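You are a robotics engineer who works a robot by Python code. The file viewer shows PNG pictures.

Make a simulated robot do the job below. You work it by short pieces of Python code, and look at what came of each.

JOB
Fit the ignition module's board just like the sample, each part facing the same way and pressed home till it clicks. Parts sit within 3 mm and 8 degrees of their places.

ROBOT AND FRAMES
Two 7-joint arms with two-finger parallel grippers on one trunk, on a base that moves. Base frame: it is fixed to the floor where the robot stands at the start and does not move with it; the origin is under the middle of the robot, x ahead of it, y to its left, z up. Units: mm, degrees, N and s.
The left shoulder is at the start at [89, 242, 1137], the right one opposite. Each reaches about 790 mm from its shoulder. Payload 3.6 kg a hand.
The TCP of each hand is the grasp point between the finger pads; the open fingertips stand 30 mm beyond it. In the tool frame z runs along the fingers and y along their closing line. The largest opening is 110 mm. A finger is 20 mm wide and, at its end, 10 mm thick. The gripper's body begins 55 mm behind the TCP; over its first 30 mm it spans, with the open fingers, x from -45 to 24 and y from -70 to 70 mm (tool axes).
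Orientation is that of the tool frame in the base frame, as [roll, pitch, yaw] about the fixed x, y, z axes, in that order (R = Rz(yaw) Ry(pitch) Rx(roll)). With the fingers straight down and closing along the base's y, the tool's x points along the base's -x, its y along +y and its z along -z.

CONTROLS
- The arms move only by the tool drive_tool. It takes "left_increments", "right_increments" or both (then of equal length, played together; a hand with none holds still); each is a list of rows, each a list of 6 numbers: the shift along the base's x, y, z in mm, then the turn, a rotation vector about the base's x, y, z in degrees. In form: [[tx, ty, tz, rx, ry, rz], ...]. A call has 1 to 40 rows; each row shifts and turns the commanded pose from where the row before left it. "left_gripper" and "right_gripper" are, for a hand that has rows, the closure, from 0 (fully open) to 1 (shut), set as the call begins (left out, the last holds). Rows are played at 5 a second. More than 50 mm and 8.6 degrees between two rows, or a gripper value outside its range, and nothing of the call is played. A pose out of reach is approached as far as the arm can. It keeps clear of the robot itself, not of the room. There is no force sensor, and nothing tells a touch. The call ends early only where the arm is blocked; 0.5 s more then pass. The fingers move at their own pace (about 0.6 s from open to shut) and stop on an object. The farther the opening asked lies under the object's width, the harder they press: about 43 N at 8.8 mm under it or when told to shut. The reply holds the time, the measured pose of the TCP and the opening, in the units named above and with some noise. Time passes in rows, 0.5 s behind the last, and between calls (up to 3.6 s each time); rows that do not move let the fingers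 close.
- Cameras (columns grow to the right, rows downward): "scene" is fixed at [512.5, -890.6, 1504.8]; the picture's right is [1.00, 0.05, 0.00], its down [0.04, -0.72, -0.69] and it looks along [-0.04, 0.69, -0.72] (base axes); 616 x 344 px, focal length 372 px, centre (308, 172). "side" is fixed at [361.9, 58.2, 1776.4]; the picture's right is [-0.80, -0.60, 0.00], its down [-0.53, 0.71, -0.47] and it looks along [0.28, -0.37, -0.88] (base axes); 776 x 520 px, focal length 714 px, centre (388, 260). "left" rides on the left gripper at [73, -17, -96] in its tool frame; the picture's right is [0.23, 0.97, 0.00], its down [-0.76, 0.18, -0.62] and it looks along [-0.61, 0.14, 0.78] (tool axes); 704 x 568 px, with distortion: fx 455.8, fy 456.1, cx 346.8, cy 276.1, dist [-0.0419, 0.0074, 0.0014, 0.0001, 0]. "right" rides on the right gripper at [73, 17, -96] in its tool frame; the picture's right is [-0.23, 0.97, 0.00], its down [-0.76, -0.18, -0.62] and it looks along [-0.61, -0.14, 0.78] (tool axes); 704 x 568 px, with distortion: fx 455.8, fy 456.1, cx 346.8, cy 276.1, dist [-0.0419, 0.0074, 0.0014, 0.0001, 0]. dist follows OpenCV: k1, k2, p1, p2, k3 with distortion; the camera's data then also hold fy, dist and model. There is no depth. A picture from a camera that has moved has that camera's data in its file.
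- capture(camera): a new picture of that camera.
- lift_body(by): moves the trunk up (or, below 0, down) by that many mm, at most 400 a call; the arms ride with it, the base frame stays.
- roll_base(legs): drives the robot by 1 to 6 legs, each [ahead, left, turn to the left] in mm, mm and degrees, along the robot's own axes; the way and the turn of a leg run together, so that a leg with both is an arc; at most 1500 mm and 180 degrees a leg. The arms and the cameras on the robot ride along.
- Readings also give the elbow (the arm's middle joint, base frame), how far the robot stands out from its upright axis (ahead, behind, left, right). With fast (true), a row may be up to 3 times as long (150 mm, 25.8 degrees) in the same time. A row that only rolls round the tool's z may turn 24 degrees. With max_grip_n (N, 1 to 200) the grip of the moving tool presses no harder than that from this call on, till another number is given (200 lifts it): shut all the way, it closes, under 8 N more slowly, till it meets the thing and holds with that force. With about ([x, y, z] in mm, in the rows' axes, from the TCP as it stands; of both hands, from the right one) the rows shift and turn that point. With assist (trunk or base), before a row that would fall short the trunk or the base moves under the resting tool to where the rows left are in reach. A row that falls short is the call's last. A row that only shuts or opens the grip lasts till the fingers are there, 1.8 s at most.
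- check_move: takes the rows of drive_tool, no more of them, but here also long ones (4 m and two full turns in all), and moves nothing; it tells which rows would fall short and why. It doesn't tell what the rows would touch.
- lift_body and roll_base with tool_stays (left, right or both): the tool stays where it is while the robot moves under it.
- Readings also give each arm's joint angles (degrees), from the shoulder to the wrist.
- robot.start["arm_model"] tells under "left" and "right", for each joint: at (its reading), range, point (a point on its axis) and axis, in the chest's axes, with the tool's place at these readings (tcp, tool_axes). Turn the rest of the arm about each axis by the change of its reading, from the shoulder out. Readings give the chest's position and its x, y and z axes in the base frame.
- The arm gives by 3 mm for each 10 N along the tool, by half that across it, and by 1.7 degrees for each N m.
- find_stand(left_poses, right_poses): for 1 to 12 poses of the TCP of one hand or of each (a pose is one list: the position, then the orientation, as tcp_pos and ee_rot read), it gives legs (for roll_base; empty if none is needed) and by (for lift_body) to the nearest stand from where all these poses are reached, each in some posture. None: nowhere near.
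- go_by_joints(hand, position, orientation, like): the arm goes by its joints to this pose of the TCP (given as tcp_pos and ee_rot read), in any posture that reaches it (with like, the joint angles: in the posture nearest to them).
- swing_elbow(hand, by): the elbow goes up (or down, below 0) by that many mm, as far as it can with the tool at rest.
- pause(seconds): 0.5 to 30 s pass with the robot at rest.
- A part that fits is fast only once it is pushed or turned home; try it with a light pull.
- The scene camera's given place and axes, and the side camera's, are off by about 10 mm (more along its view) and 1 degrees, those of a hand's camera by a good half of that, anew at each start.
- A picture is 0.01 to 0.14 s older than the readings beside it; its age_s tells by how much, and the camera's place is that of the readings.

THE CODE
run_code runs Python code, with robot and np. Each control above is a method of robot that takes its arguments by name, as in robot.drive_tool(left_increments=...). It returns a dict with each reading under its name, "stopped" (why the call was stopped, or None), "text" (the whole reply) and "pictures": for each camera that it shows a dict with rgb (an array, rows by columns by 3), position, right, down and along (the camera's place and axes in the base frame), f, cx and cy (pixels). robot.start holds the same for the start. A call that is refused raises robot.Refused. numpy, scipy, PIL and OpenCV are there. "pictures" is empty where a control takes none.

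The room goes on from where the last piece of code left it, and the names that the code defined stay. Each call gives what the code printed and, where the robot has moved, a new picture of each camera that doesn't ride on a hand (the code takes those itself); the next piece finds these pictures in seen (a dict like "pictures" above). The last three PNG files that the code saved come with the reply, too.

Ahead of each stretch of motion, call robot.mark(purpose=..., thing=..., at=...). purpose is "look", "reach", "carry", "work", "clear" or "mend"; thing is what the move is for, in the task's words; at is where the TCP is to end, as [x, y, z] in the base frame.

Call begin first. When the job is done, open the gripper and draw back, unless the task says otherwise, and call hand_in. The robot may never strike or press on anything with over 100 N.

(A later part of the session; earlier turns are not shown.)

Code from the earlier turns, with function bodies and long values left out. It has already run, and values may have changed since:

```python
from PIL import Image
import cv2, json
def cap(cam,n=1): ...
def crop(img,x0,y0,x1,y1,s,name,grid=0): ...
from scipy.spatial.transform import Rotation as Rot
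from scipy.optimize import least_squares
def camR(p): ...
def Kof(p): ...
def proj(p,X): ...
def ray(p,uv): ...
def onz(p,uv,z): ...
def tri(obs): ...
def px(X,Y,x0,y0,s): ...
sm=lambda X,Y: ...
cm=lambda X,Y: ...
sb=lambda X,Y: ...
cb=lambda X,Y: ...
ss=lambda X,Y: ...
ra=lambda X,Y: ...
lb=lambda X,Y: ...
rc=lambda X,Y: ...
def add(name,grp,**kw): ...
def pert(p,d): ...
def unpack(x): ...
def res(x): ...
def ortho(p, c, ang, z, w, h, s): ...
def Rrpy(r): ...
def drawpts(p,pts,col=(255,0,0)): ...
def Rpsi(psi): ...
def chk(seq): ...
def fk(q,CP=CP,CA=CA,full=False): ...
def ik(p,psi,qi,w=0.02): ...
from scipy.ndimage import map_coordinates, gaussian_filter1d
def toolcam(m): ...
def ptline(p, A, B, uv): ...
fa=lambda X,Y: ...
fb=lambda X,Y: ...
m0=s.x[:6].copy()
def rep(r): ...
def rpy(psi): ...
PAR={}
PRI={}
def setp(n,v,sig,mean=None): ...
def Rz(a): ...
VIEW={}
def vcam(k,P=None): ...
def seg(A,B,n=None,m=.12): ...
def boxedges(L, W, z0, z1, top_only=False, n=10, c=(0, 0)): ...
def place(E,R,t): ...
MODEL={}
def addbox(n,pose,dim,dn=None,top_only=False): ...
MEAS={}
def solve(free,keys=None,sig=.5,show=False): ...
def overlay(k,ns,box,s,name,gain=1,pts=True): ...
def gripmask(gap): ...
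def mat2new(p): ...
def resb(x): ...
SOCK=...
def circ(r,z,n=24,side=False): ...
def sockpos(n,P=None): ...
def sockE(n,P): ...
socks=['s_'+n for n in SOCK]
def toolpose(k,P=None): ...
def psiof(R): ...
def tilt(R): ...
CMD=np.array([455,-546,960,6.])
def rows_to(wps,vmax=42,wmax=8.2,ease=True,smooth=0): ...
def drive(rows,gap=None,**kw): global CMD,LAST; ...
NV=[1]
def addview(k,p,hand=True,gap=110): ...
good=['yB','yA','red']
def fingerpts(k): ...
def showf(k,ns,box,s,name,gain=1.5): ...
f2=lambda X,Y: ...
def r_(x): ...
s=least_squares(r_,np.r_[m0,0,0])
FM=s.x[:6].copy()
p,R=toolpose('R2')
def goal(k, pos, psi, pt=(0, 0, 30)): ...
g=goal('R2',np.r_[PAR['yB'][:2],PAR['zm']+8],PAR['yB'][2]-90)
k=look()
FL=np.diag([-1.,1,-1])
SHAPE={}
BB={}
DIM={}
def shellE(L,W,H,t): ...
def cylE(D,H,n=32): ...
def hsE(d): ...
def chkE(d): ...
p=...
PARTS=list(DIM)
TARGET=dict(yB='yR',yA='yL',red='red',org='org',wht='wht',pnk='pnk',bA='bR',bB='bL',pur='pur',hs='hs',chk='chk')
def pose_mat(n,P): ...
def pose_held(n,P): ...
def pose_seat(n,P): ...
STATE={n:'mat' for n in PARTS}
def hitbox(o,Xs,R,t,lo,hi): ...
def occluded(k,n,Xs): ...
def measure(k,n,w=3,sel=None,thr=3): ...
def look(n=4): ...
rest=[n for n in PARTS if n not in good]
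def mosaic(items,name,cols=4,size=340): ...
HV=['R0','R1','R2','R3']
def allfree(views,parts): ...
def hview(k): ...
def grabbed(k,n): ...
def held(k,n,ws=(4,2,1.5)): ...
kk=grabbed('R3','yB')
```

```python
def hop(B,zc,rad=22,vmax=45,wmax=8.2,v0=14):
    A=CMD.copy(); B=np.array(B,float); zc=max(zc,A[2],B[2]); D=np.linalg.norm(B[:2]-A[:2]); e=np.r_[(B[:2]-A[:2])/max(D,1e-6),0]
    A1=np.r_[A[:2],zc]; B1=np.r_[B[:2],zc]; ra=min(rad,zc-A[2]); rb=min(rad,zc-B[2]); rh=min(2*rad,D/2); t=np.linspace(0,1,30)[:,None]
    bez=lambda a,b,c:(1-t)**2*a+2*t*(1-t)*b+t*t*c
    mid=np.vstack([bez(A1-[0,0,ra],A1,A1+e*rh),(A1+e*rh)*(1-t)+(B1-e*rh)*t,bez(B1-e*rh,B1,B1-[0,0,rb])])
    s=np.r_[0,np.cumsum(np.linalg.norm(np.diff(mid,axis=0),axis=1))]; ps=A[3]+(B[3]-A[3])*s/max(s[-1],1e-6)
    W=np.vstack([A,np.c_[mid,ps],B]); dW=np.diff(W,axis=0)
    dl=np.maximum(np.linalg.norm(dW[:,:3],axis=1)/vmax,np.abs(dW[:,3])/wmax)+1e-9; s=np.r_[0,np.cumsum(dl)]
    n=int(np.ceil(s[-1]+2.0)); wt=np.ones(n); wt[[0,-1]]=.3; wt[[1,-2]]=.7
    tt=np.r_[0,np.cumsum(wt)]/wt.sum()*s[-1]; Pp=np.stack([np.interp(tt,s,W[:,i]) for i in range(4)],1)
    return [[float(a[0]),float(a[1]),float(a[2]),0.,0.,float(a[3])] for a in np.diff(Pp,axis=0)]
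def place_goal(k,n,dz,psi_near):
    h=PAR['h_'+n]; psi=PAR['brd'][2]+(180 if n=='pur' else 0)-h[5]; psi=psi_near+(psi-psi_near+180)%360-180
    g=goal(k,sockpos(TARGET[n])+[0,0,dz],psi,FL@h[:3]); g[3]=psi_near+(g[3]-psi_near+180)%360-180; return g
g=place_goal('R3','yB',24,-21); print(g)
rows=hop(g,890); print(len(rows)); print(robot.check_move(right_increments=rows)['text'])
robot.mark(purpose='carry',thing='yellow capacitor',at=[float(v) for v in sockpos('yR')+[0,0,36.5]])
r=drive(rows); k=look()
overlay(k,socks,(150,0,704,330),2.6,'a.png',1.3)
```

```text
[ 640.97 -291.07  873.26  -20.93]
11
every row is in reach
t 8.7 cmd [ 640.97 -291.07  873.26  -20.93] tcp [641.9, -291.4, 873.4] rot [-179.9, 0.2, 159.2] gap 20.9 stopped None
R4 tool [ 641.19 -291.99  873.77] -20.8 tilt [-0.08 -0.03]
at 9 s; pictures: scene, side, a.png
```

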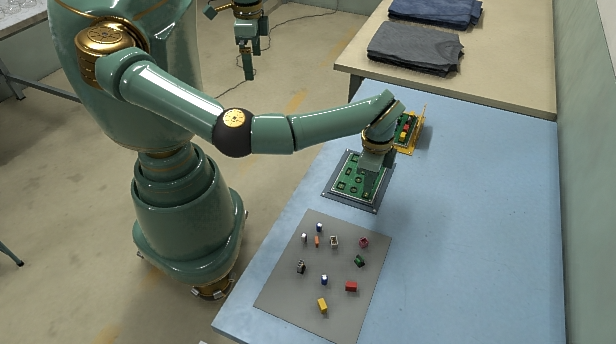

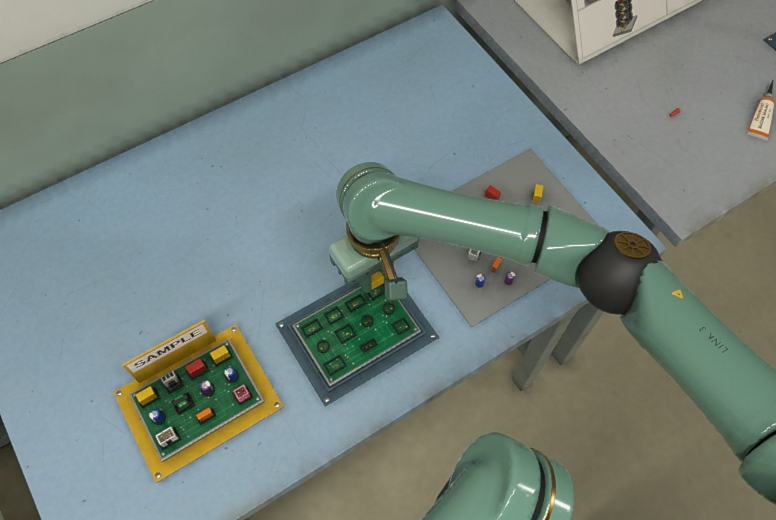

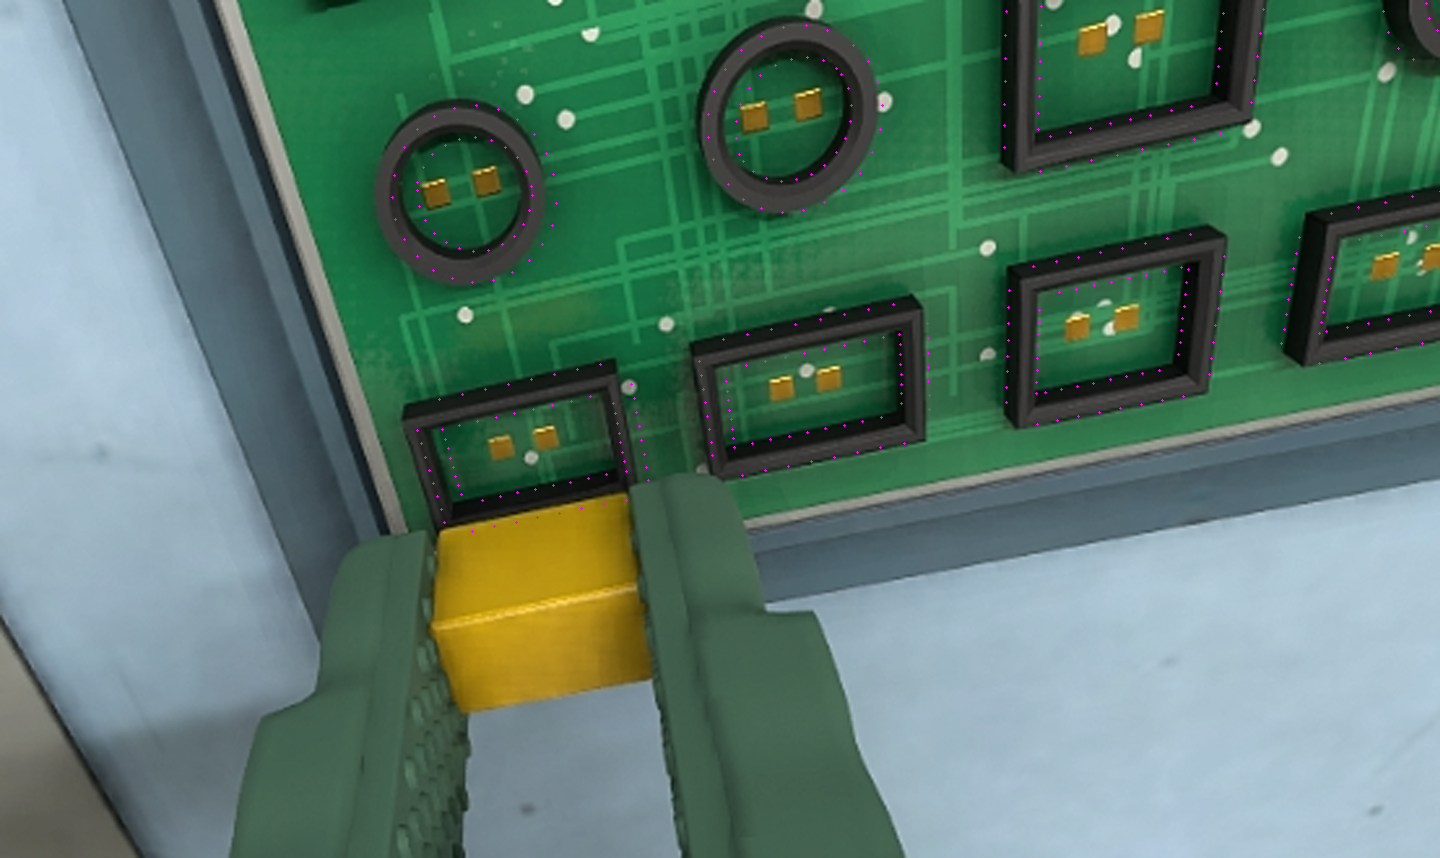

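```python
setp('sk',[3.5,2.3,1.],[1,.5,.7]); setp('grid',[37,33],[1,1])
def sockE(n,P):
    h,t,c=P['sk']; L=P['i_'+n][0]; W=P['i_'+n][-1]
    if SOCK[n][2]=='r':
        o=boxedges(L+2*t,W+2*t,0,h,n=8); top=o[:32]; bot=o[32:].reshape(4,2,8,12)[:,0].reshape(-1,12)
        i1=boxedges(L,W,0,h-c,True,8); i0=boxedges(L,W,0,0,True,8)
    else:
        top=circ(L/2+t,h); bot=circ(L/2+t,0,side=True); i1=circ(L/2,h-c); i0=circ(L/2,0)
    top=top.copy(); top[:,6:9]*=-1; top[:,9:12]=top[:,6:9]
    i1[:,9:12]=i1[:,6:9]; i0[:,6:9]*=-1; i0[:,9:12]=i0[:,6:9]
    return place(np.vstack([top,bot,i1,i0]),Rz(P['brd'][2]),sockpos(n,P))
for n,dm in dict(yL=(23,13),yR=(23,13),red=(23,13),hs=(19,15),chk=(21,17),wht=(23,15),pnk=(17,15),org=(20,8),bL=(14,),bR=(14,),pur=(14,)).items(): setp('i_'+n,dm,.7)
setp('pcb',[148,102,0],[3,3,.5])
MODEL['pcb']=(['brd','pcb'],lambda P:place(boxedges(P['pcb'][0],P['pcb'][1],0,P['pcb'][2],True,30),Rz(P['brd'][2]),np.r_[P['brd'][:2],P['brd'][3]]))
BF=['brd','sk','grid']+['i_'+n for n in SOCK]
for key in list(MEAS):
    if key[1] in socks: MEAS.pop(key)
for w in(7,4,2):
    for n in socks: measure('R4',n,w)
    solve(['brd'],keys=[q for q in MEAS if q[1] in socks],sig=w/4)
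HV=['R0','R1','R2','R3','R4']
def wkeys(): return [q for q in MEAS if q[0][0]!='H']
for it in range(2):
    for n in socks: measure('R4',n,2); measure('S0',n,1.2)
    for n in('s_wht','s_org','s_pur'): measure('L0',n,1.5)
    measure('R0','s_yR',1.5)
    solve(allfree(HV,PARTS)+BF+['v_L0','v_C0'],keys=wkeys())
for f in BF+['mount','zm','v_R4','v_S0']: print(f,PAR[f])
kk=held('R4','yB')
p,R=toolpose('R4'); print(p,psiof(R),tilt(R))
overlay('R4',socks,(280,0,704,220),3.5,'a.png',1.5); overlay(kk,['h_yB'],(290,170,430,290),8,'b.png',1.3)
```

```text
brd [ 626.43 -228.86   69.04  813.53]
sk [4.86 2.55 1.24]
grid [36.97 32.88]
i_yL [22.6 12.6]
i_hs [18.64 14.57]
i_red [22.55 12.55]
i_yR [22.66 12.55]
i_bL [14.05]
i_chk [20.65 16.62]
i_pur [13.9]
i_bR [14.01]
i_wht [22.84 14.67]
i_org [19.47  7.05]
i_pnk [16.78 14.57]
mount [-4.45 -4.6  11.78  0.34  0.03 -0.07]
zm [799.68]
v_R4 [ 0.07 -0.06 -0.04 -0.03  0.03 -0.  ]
v_S0 [-11.84   5.39   1.98  -0.21   0.76  -0.28]
held yB [  0.39  -0.31 -36.47   0.02  -0.2   89.74]
[ 640.52 -291.71  874.1 ] -20.800703483991544 [-0.11 -0.11]
at 9 s; pictures: a.png, b.png
```

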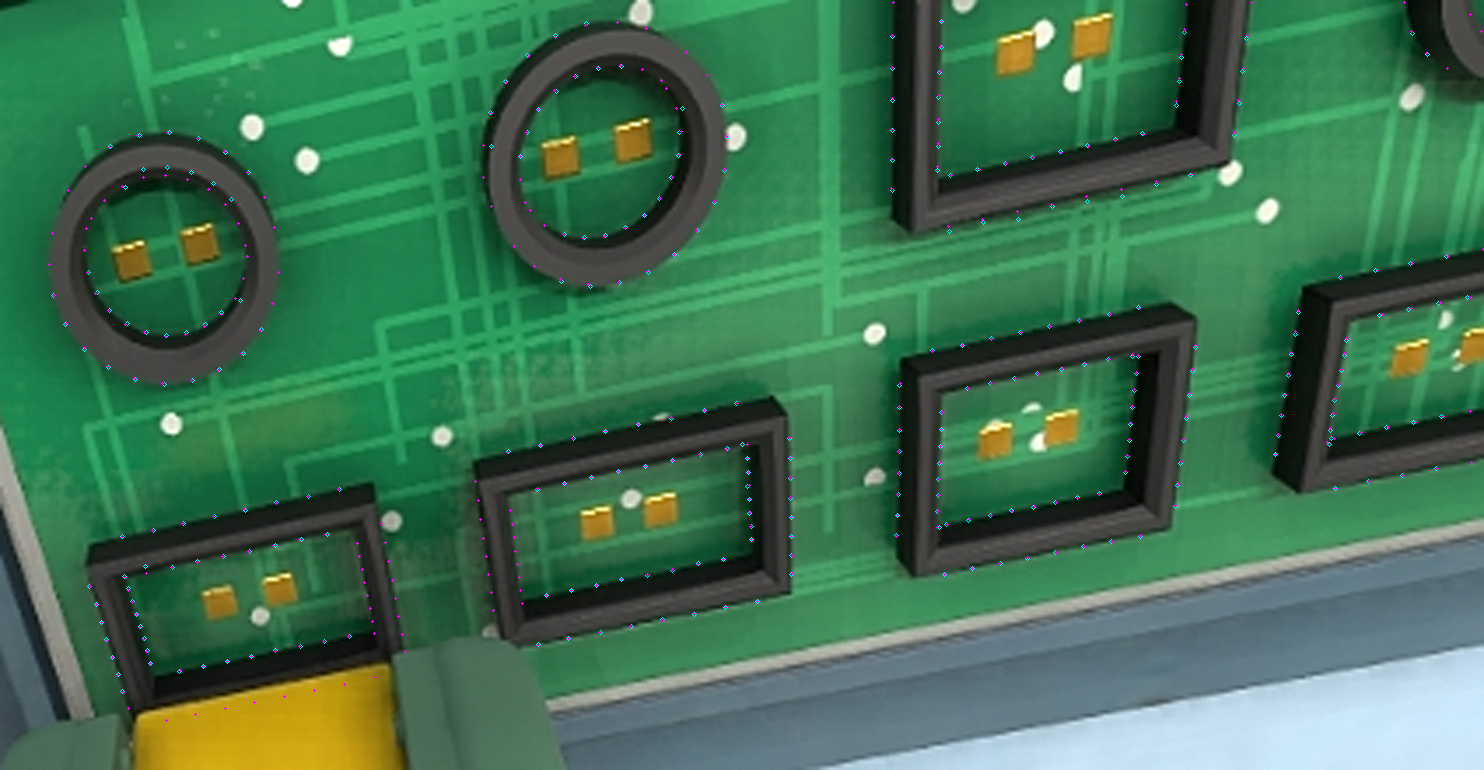

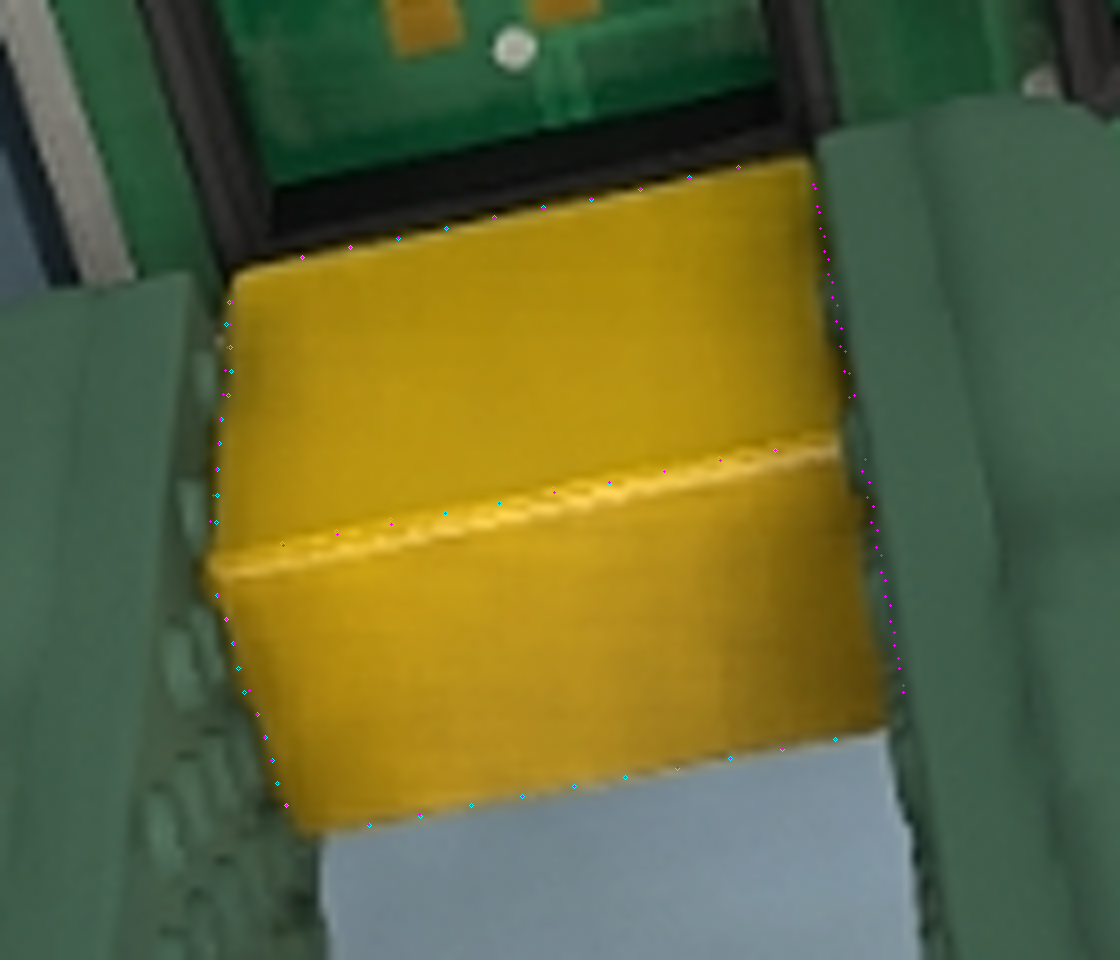

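```python
def partpose(k,n):
    p,R=toolpose(k); Rh,th=pose_held(n,PAR); Rw=R@FL@Rh; t=p+R@FL@th; Rb=Rz(PAR['brd'][2])
    e=Rb.T@(t-sockpos(TARGET[n])); a=Rot.from_matrix(Rb.T@Rw@Rz(180 if n=='pur' else 0)).as_rotvec(degrees=True)
    print('part in socket frame',e,'angles',a); return e,a
def fitboard(k,ws=(5,2.5,1.5)):
    objs=socks+['b_'+m for m in PARTS if STATE[m]=='seat']
    for w in ws:
        for n in (socks if w>3 else objs): measure(k,n,w)
        solve(['v_'+k],keys=[q for q in MEAS if q[0]==k],sig=max(.25,w/6))
    ks=[q for q in MEAS if q[0]==k]; c=vcam(k)
    e=np.concatenate([((proj(c,MODEL[q[1]][1](PAR)[MEAS[q][0],:3])-MEAS[q][1])*MEAS[q][2]).sum(1) for q in ks])
    p,R=toolpose(k); print(k,'fit n',len(e),'med',round(np.median(np.abs(e)),2),'v',PAR['v_'+k],'tool-cmd',p-VIEW[k]['cmd'][:3],round((psiof(R)-VIEW[k]['cmd'][3]+180)%360-180,2),'tilt',tilt(R))
partpose('R4','yB')
g=place_goal('R4','yB',7.2,-21); print(g)
r=drive(rows_to([g],vmax=10)); k=look(); fitboard(k); kk=held(k,'yB'); partpose(k,'yB')
overlay(k,socks,(250,60,560,300),4.5,'a.png',1.5)
```

```text
part in socket frame [ 1.47 -3.24 24.09] angles [-0.34  0.04 -0.09]
[ 637.42 -291.28  856.37  -20.83]
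t 9.6 cmd [ 637.42 -291.28  856.37  -20.83] tcp [638.3, -291.1, 856.8] rot [-179.9, 0.1, 159.2] gap 20.9 stopped None
R5 tool [ 637.67 -292.98  855.58] -20.75 tilt [-0.25  0.01]
R5 fit n 255 med 0.11 v [-0.16 -0.82 -1.23  0.03  0.03  0.15] tool-cmd [-1.01 -0.98 -0.38] -0.02 tilt [-0.14 -0.04]
held yB [  0.38  -0.3  -36.45   0.03  -0.    89.86]
part in socket frame [-0.54  0.45  6.01] angles [-0.08  0.08 -0.03]
at 10 s; pictures: scene, side, a.png
```

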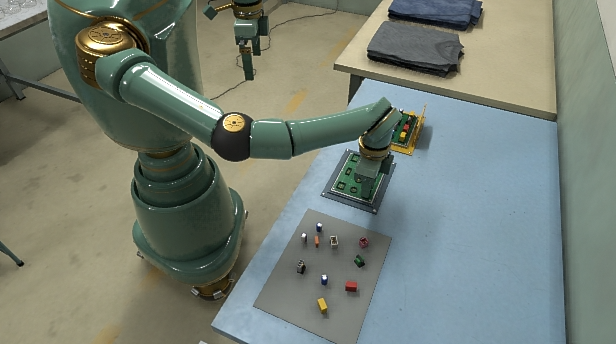

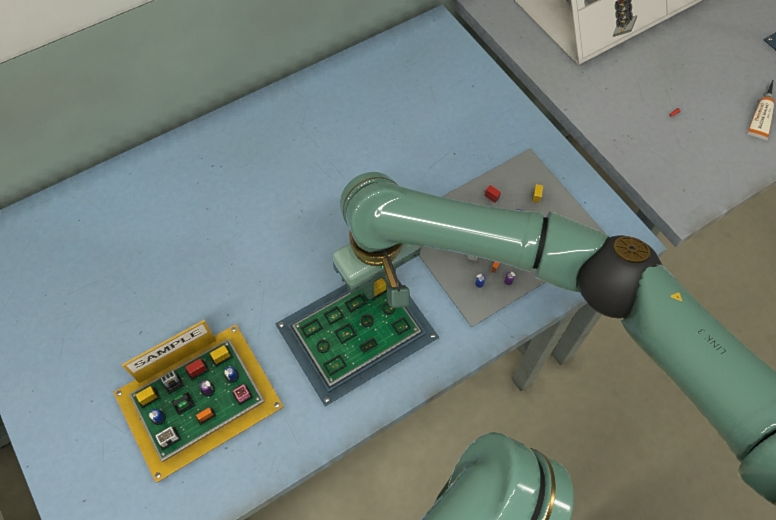

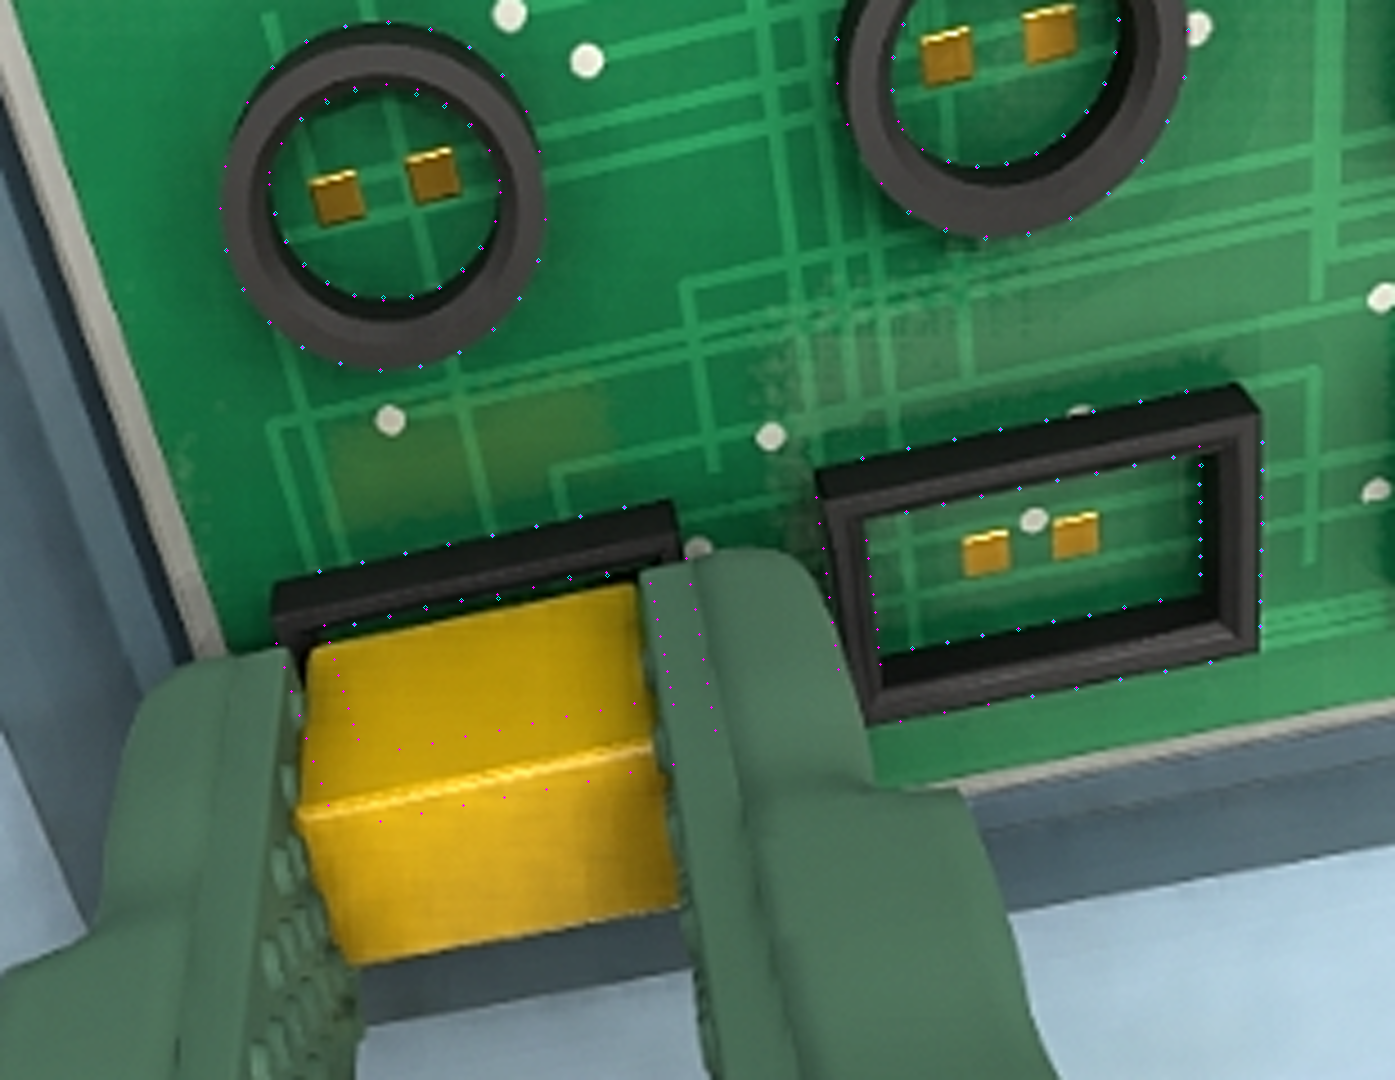

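```python
g=place_goal(k,'yB',-1.5,-21); print(g)
robot.mark(purpose='work',thing='yellow capacitor',at=[float(v) for v in sockpos('yR')+[0,0,36.5]])
dg=g-CMD
rows=[[dg[0],dg[1],-1.,0,0,dg[3]]]+[[0,0,(dg[2]+1)/3,0,0,0]]*3
r=drive(rows); k=look(); fitboard(k); kk=held(k,'yB'); partpose(k,'yB')
overlay(k,socks,(250,60,560,300),4.5,'a.png',1.5)
```

```text
[ 638.04 -290.93  848.86  -20.8 ]
t 11.0 cmd [ 638.04 -290.93  848.86  -20.8 ] tcp [639.4, -291.2, 850.2] rot [-179.9, 0.2, 159.2] gap 20.9 stopped None
R6 tool [ 639.33 -292.1   850.76] -20.9 tilt [-0.22 -0.09]
R6 fit n 171 med 0.83 v [ 1.66 -0.49  0.49 -0.13 -0.43 -0.06] tool-cmd [ 1.84 -0.63  1.39] -0.32 tilt [-0.6   0.01]
held yB [  0.67  -0.36 -36.51  -0.08  -0.61  89.84]
part in socket frame [ 1.   -2.9   0.21] angles [-0.82  0.64 -0.32]
at 11 s; pictures: scene, side, a.png
```

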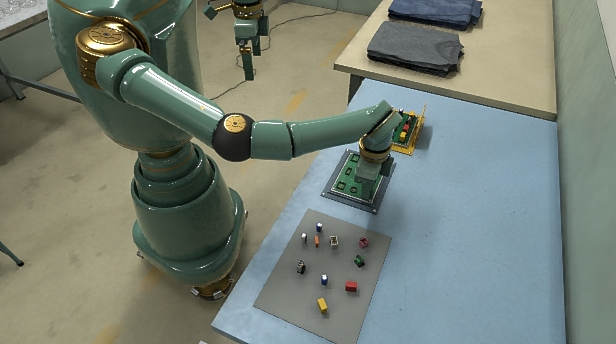

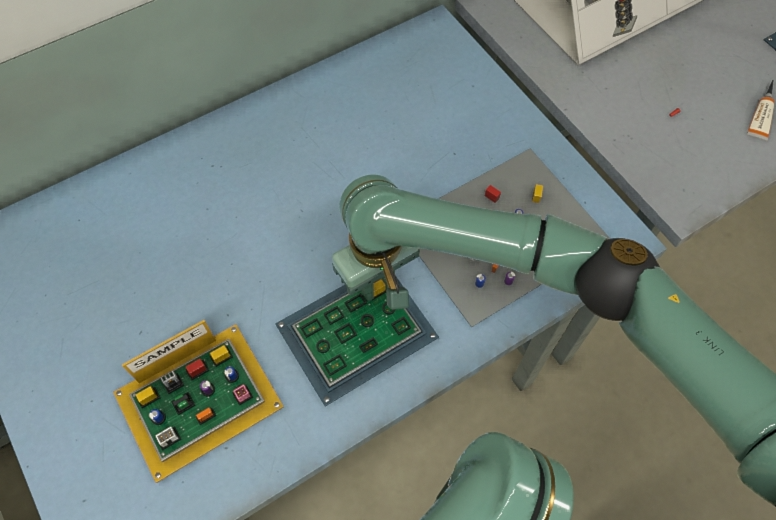

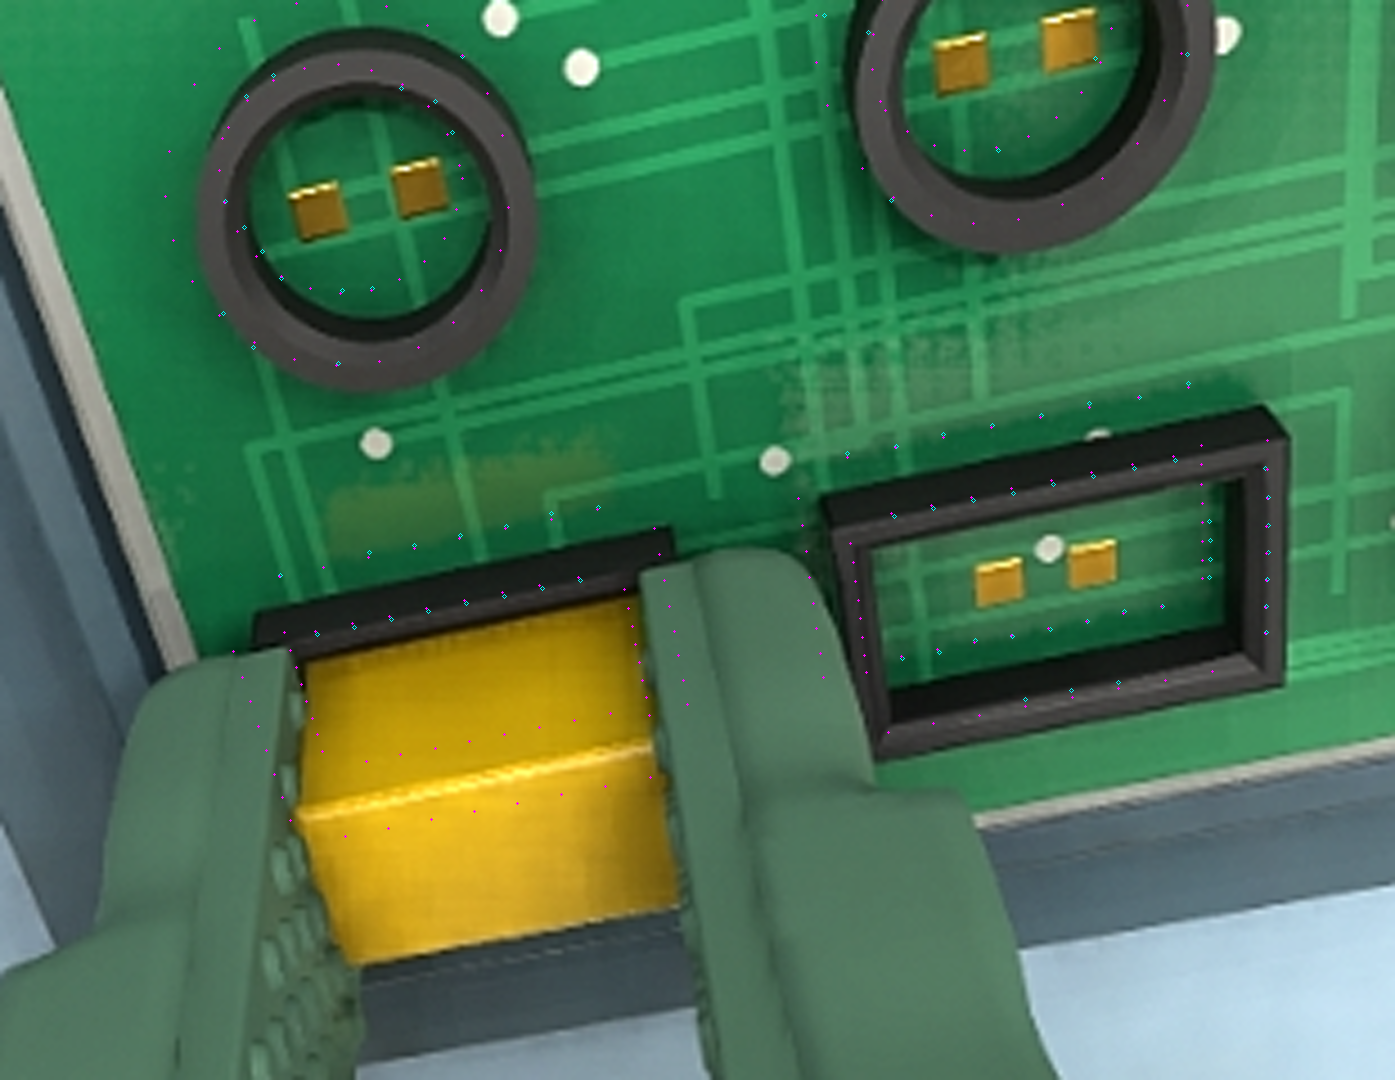

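```python
def green(k):
    v=VIEW[k]
    if 'grn' not in v:
        a=v['lab']; v['grn']=np.clip((a[...,1]-(a[...,0]+a[...,2])/2)/(a.sum(2)/3+25),0,.35)
    return v['grn']
def sockpts(k):
    c=vcam(k); Ps=[];Ns=[]
    for n in socks:
        E=MODEL[n][1](PAR); m=len(E)//4; pol=np.repeat([-1,1,-1,1],m); to=c['position']-E[:,:3]; to/=np.linalg.norm(to,axis=1,keepdims=True)
        vis=((E[:,6:9]*to).sum(1)>.1)&(to@c['along']<-.6)&~occluded(k,n,E[:,:3])
        Ps.append(E[vis,:3]); Ns.append(E[vis,6:9]*pol[vis,None])
    return np.vstack(Ps),np.vstack(Ns)
def coarse(k):
    PAR['v_'+k]=np.zeros(6); c=vcam(k); Pp,Nn=sockpts(k); G=cv2.GaussianBlur(green(k),(0,0),1.)
    u=proj(c,Pp); ok=(u[:,0]>15)&(u[:,0]<690)&(u[:,1]>15); Pp,Nn=Pp[ok],Nn[ok]; best=(-1,None)
    for dz in np.arange(-3,3.1,1):
        for dx in np.arange(-4,4.1,.5):
            for dy in np.arange(-4,4.1,.5):
                dd=np.array([dx,dy,dz]); a=proj(c,Pp+Nn*.6-dd); b=proj(c,Pp-Nn*.6-dd)
                sc=(map_coordinates(G,[a[:,1],a[:,0]],order=1,mode='nearest')-map_coordinates(G,[b[:,1],b[:,0]],order=1,mode='nearest')).mean()
                if sc>best[0]: best=(sc,dd)
    PAR['v_'+k][:3]=camR(VIEW[k]['p']).T@best[1]; return best
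def fitboard(k,ws=(2.5,1.5,1.5)):
    b=coarse(k); objs=socks+['b_'+m for m in PARTS if VIEW[k]['state'][m]=='seat' and m in FITTED]
    for w in ws:
        for n in objs: measure(k,n,w)
        solve(['v_'+k],keys=[q for q in MEAS if q[0]==k],sig=max(.25,w/6))
    ks=[q for q in MEAS if q[0]==k]; c=vcam(k)
    e=np.concatenate([((proj(c,MODEL[q[1]][1](PAR)[MEAS[q][0],:3])-MEAS[q][1])*MEAS[q][2]).sum(1) for q in ks])
    p,R=toolpose(k); print(k,'score',round(b[0],2),'n',len(e),'med',round(np.median(np.abs(e)),2),'v',PAR['v_'+k],'tool-cmd',p-VIEW[k]['cmd'][:3],round((psiof(R)-VIEW[k]['cmd'][3]+180)%360-180,2),'tilt',tilt(R))
FITTED=set()
held('R5','yB'); fitboard('R5'); partpose('R5','yB'); fitboard('R6'); partpose('R6','yB')
overlay('R6',socks,(250,60,560,300),4.5,'a.png',1.5)
```

```text
held yB [  0.38  -0.3  -36.45   0.03  -0.    89.86]
R5 score 0.22 n 255 med 0.11 v [-0.16 -0.82 -1.23  0.03  0.02  0.15] tool-cmd [-1.01 -0.98 -0.37] -0.02 tilt [-0.14 -0.03]
part in socket frame [-0.54  0.45  6.01] angles [-0.08  0.08 -0.03]
R6 score 0.22 n 244 med 0.14 v [-1.18 -1.71  0.52  0.02  0.09 -0.02] tool-cmd [-0.13 -1.41  0.4 ] -0.03 tilt [-0.16 -0.1 ]
part in socket frame [-0.09 -1.02 -0.73] angles [-0.16  0.08 -0.01]
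at 11 s; pictures: a.png
```

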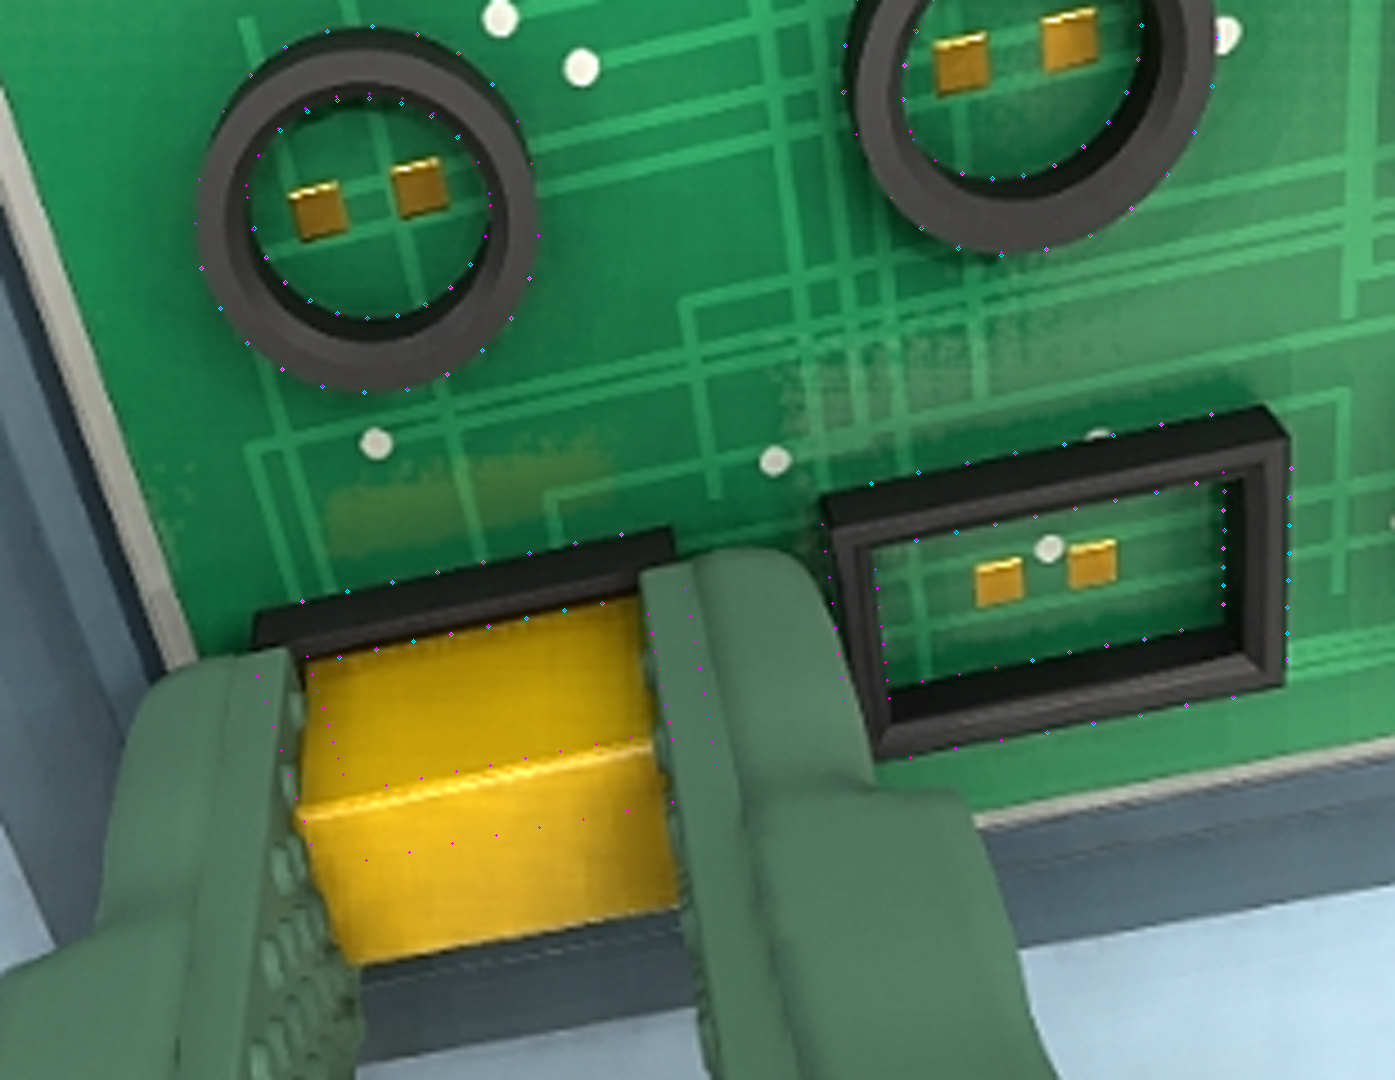

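```python
r=drive([[0,0,-2.5,0,0,0]]*2); k=look(); fitboard(k); partpose(k,'yB')
a=VIEW['R5']['p']['rgb'][170:290,290:430]; b=VIEW['R6']['p']['rgb'][170:290,290:430]; c=VIEW[k]['p']['rgb'][170:290,290:430]
Image.fromarray(cv2.resize(np.clip(np.hstack([a,b,c])*1.6,0,255).astype(np.uint8),None,fx=4,fy=4,interpolation=cv2.INTER_CUBIC)).save('a.png')
```

```text
t 11.7 cmd [ 638.04 -290.93  843.86  -20.8 ] tcp [639.2, -291.2, 849.9] rot [-179.9, 0.2, 159.2] gap 20.9 stopped None
R7 tool [ 639.15 -292.23  850.41] -20.9 tilt [-0.18 -0.16]
R7 score 0.22 n 246 med 0.13 v [-1.14 -1.64  0.47  0.    0.12 -0.07] tool-cmd [-0.21 -1.48  5.15] 0.03 tilt [-0.14 -0.18]
part in socket frame [-0.16 -1.02 -0.97] angles [-0.22  0.04  0.06]
at 12 s; pictures: scene, side, a.png
```

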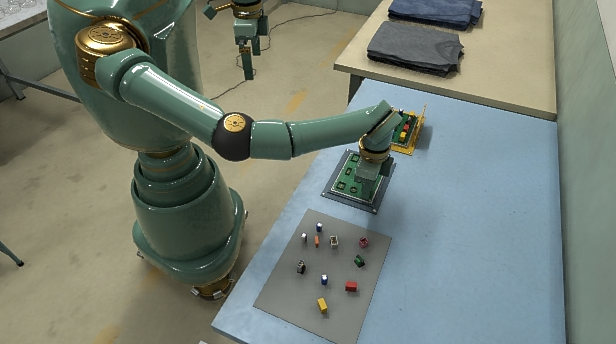

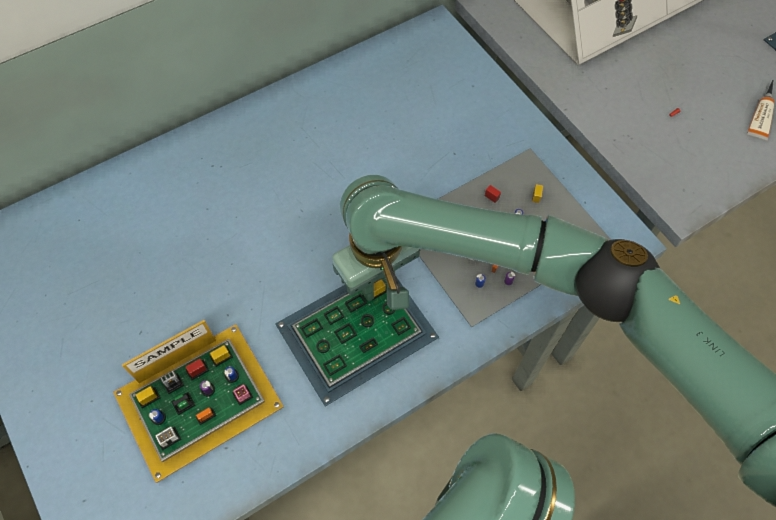

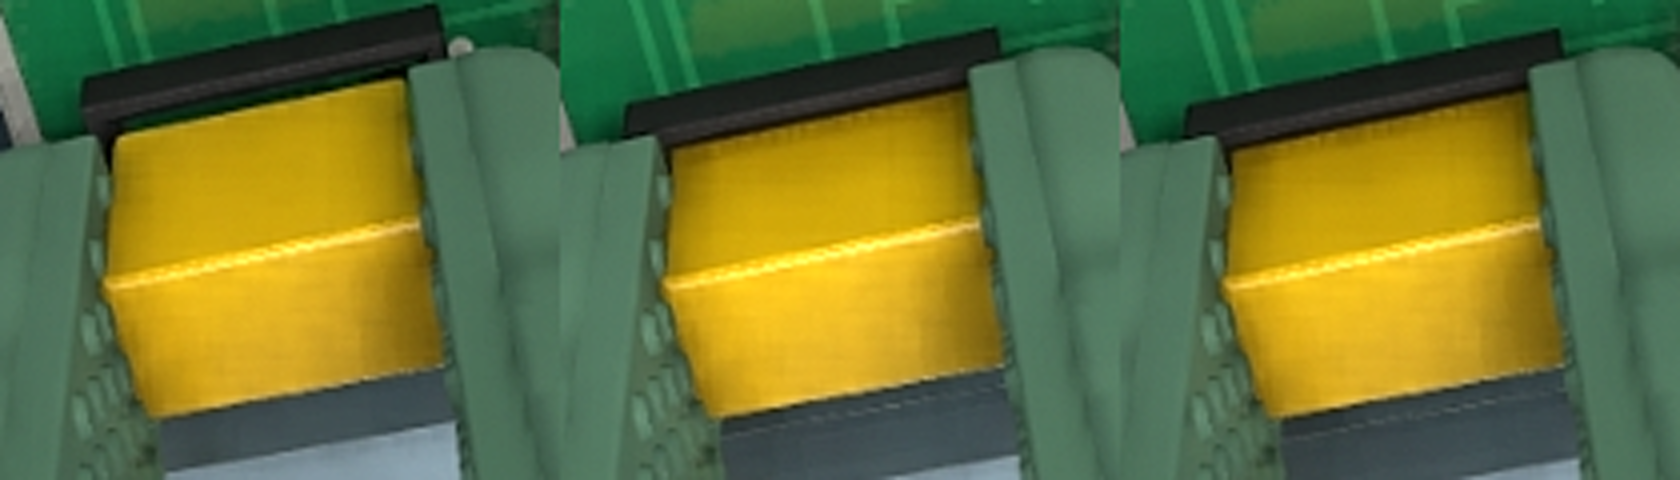

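```python
r=drive([[0,0,5.5,0,0,0],[0,0,2.2,0,0,0]]); k=look(); fitboard(k); partpose(k,'yB')
a=VIEW['R5']['p']['rgb'][170:290,290:430]; b=VIEW['R7']['p']['rgb'][170:290,290:430]; c=VIEW[k]['p']['rgb'][170:290,290:430]
Image.fromarray(cv2.resize(np.clip(np.hstack([a,b,c])*1.6,0,255).astype(np.uint8),None,fx=4,fy=4,interpolation=cv2.INTER_CUBIC)).save('a.png')
```

```text
t 12.5 cmd [ 638.04 -290.93  851.56  -20.8 ] tcp [639.4, -291.9, 850.6] rot [-179.9, 0.2, 159.1] gap 20.9 stopped None
R8 tool [ 638.   -292.67  851.74] -20.74 tilt [-0.18 -0.18]
R8 score 0.23 n 246 med 0.15 v [-0.26 -0.68  0.49  0.02  0.02  0.03] tool-cmd [-0.37 -1.77 -0.67] 0.05 tilt [-0.14 -0.18]
part in socket frame [-0.48 -0.97  0.91] angles [-0.22  0.03  0.07]
at 12 s; pictures: scene, side, a.png
```

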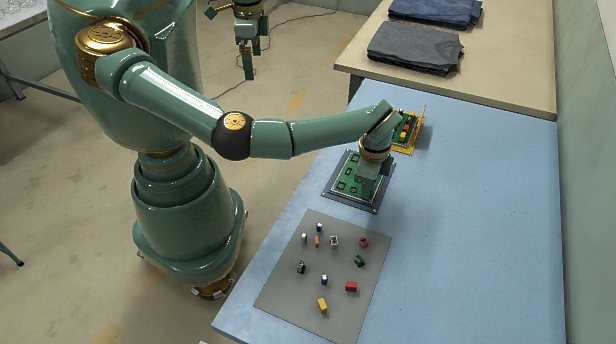

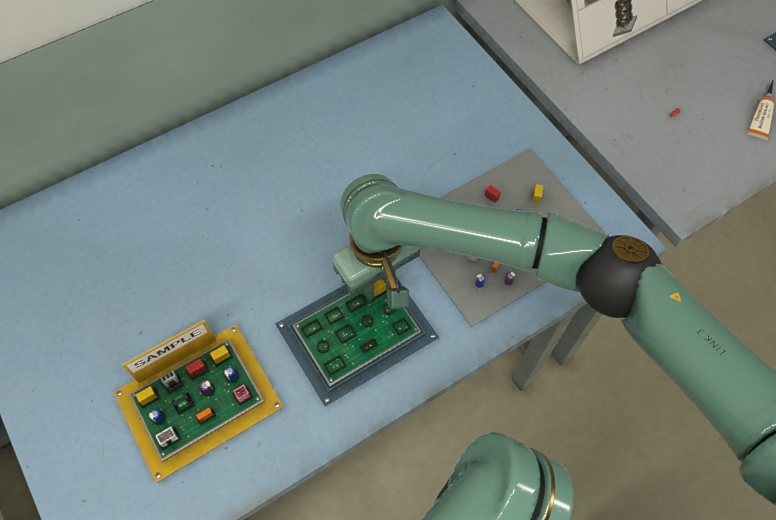

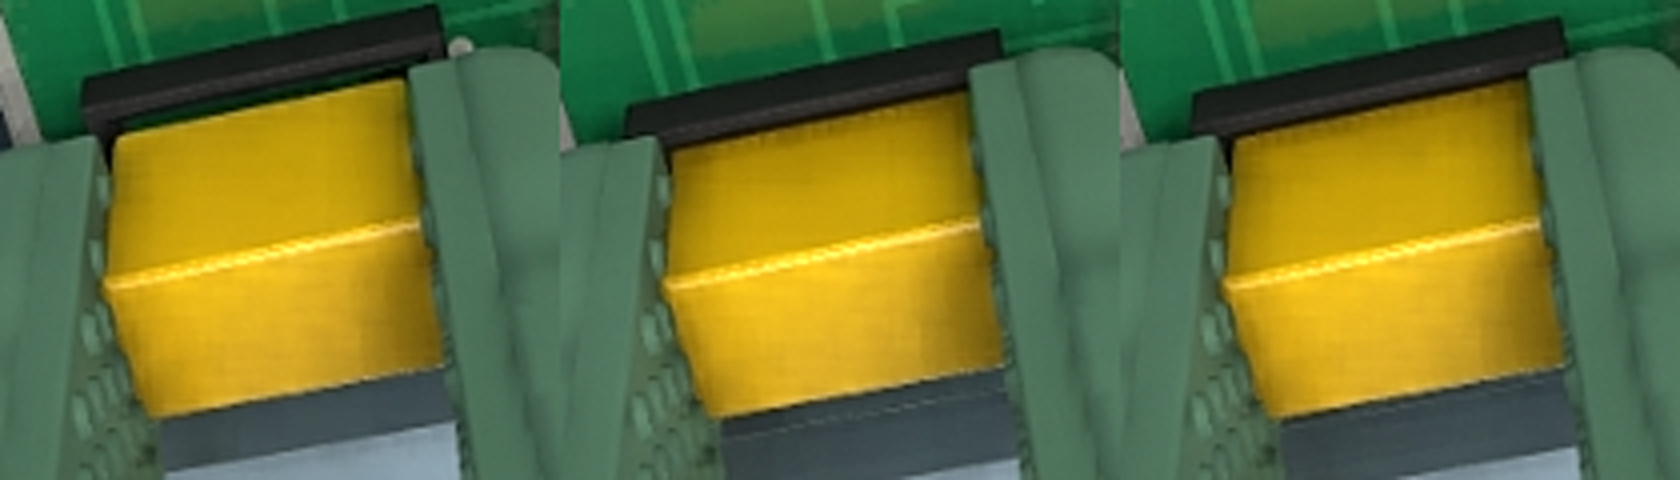

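```python
k=look(); fitboard(k); partpose(k,'yB'); print(VIEW[k]['p']['age_s'],VIEW['R8']['p']['age_s'],VIEW['R8']['p']['position'],VIEW[k]['p']['position'])
def heldtop(k,n):
    kk=hview(k); E=MODEL['h_'+n][1](PAR); z=E[:,2]-PAR['h_'+n][2]; measure(kk,'h_'+n,2,sel=z>PAR[DIM[n]][2]-.5)
    idx,uv,nr=MEAS[(kk,'h_'+n)]; e=((proj(vcam(kk),E[idx,:3])-uv)*nr).sum(1); MEAS.pop((kk,'h_'+n))
    return [np.round(np.median(e[idx//10==j]),2) if (idx//10==j).any() else None for j in range(4)]
for kk in('R3','R4','R5','R6','R7','R8',k): print(kk,heldtop(kk,'yB'))
def nrm(a): return np.clip((a/255.)**.6*300,0,255).astype(np.uint8)
t=[nrm(VIEW[q]['p']['rgb'][170:230,290:430]) for q in('R5','R7',k)]
Image.fromarray(cv2.resize(np.vstack(t),None,fx=8,fy=8,interpolation=cv2.INTER_CUBIC)).save('a.png')
```

```text
R9 tool [ 638.   -292.67  851.74] -20.74 tilt [-0.18 -0.18]
R9 score 0.23 n 246 med 0.15 v [-0.27 -0.68  0.49  0.02  0.02  0.03] tool-cmd [-0.37 -1.77 -0.67] 0.05 tilt [-0.14 -0.19]
part in socket frame [-0.48 -0.97  0.91] angles [-0.23  0.03  0.07]
0.017 0.017 [ 576.5 -250.8  947.7] [ 576.5 -250.8  947.7]
R3 [np.float64(-0.94), np.float64(-0.5), np.float64(0.54), None]
R4 [np.float64(-0.31), np.float64(-0.08), np.float64(0.11), None]
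R5 [np.float64(-0.17), np.float64(-0.11), np.float64(-0.13), None]
R6 [np.float64(-0.18), np.float64(-0.1), np.float64(-0.16), None]
R7 [np.float64(-0.17), np.float64(-0.13), np.float64(-0.16), None]
R8 [np.float64(-0.2), np.float64(-0.13), np.float64(-0.14), None]
R9 [np.float64(-0.21), np.float64(-0.13), np.float64(-0.14), None]
at 12 s; pictures: a.png
```

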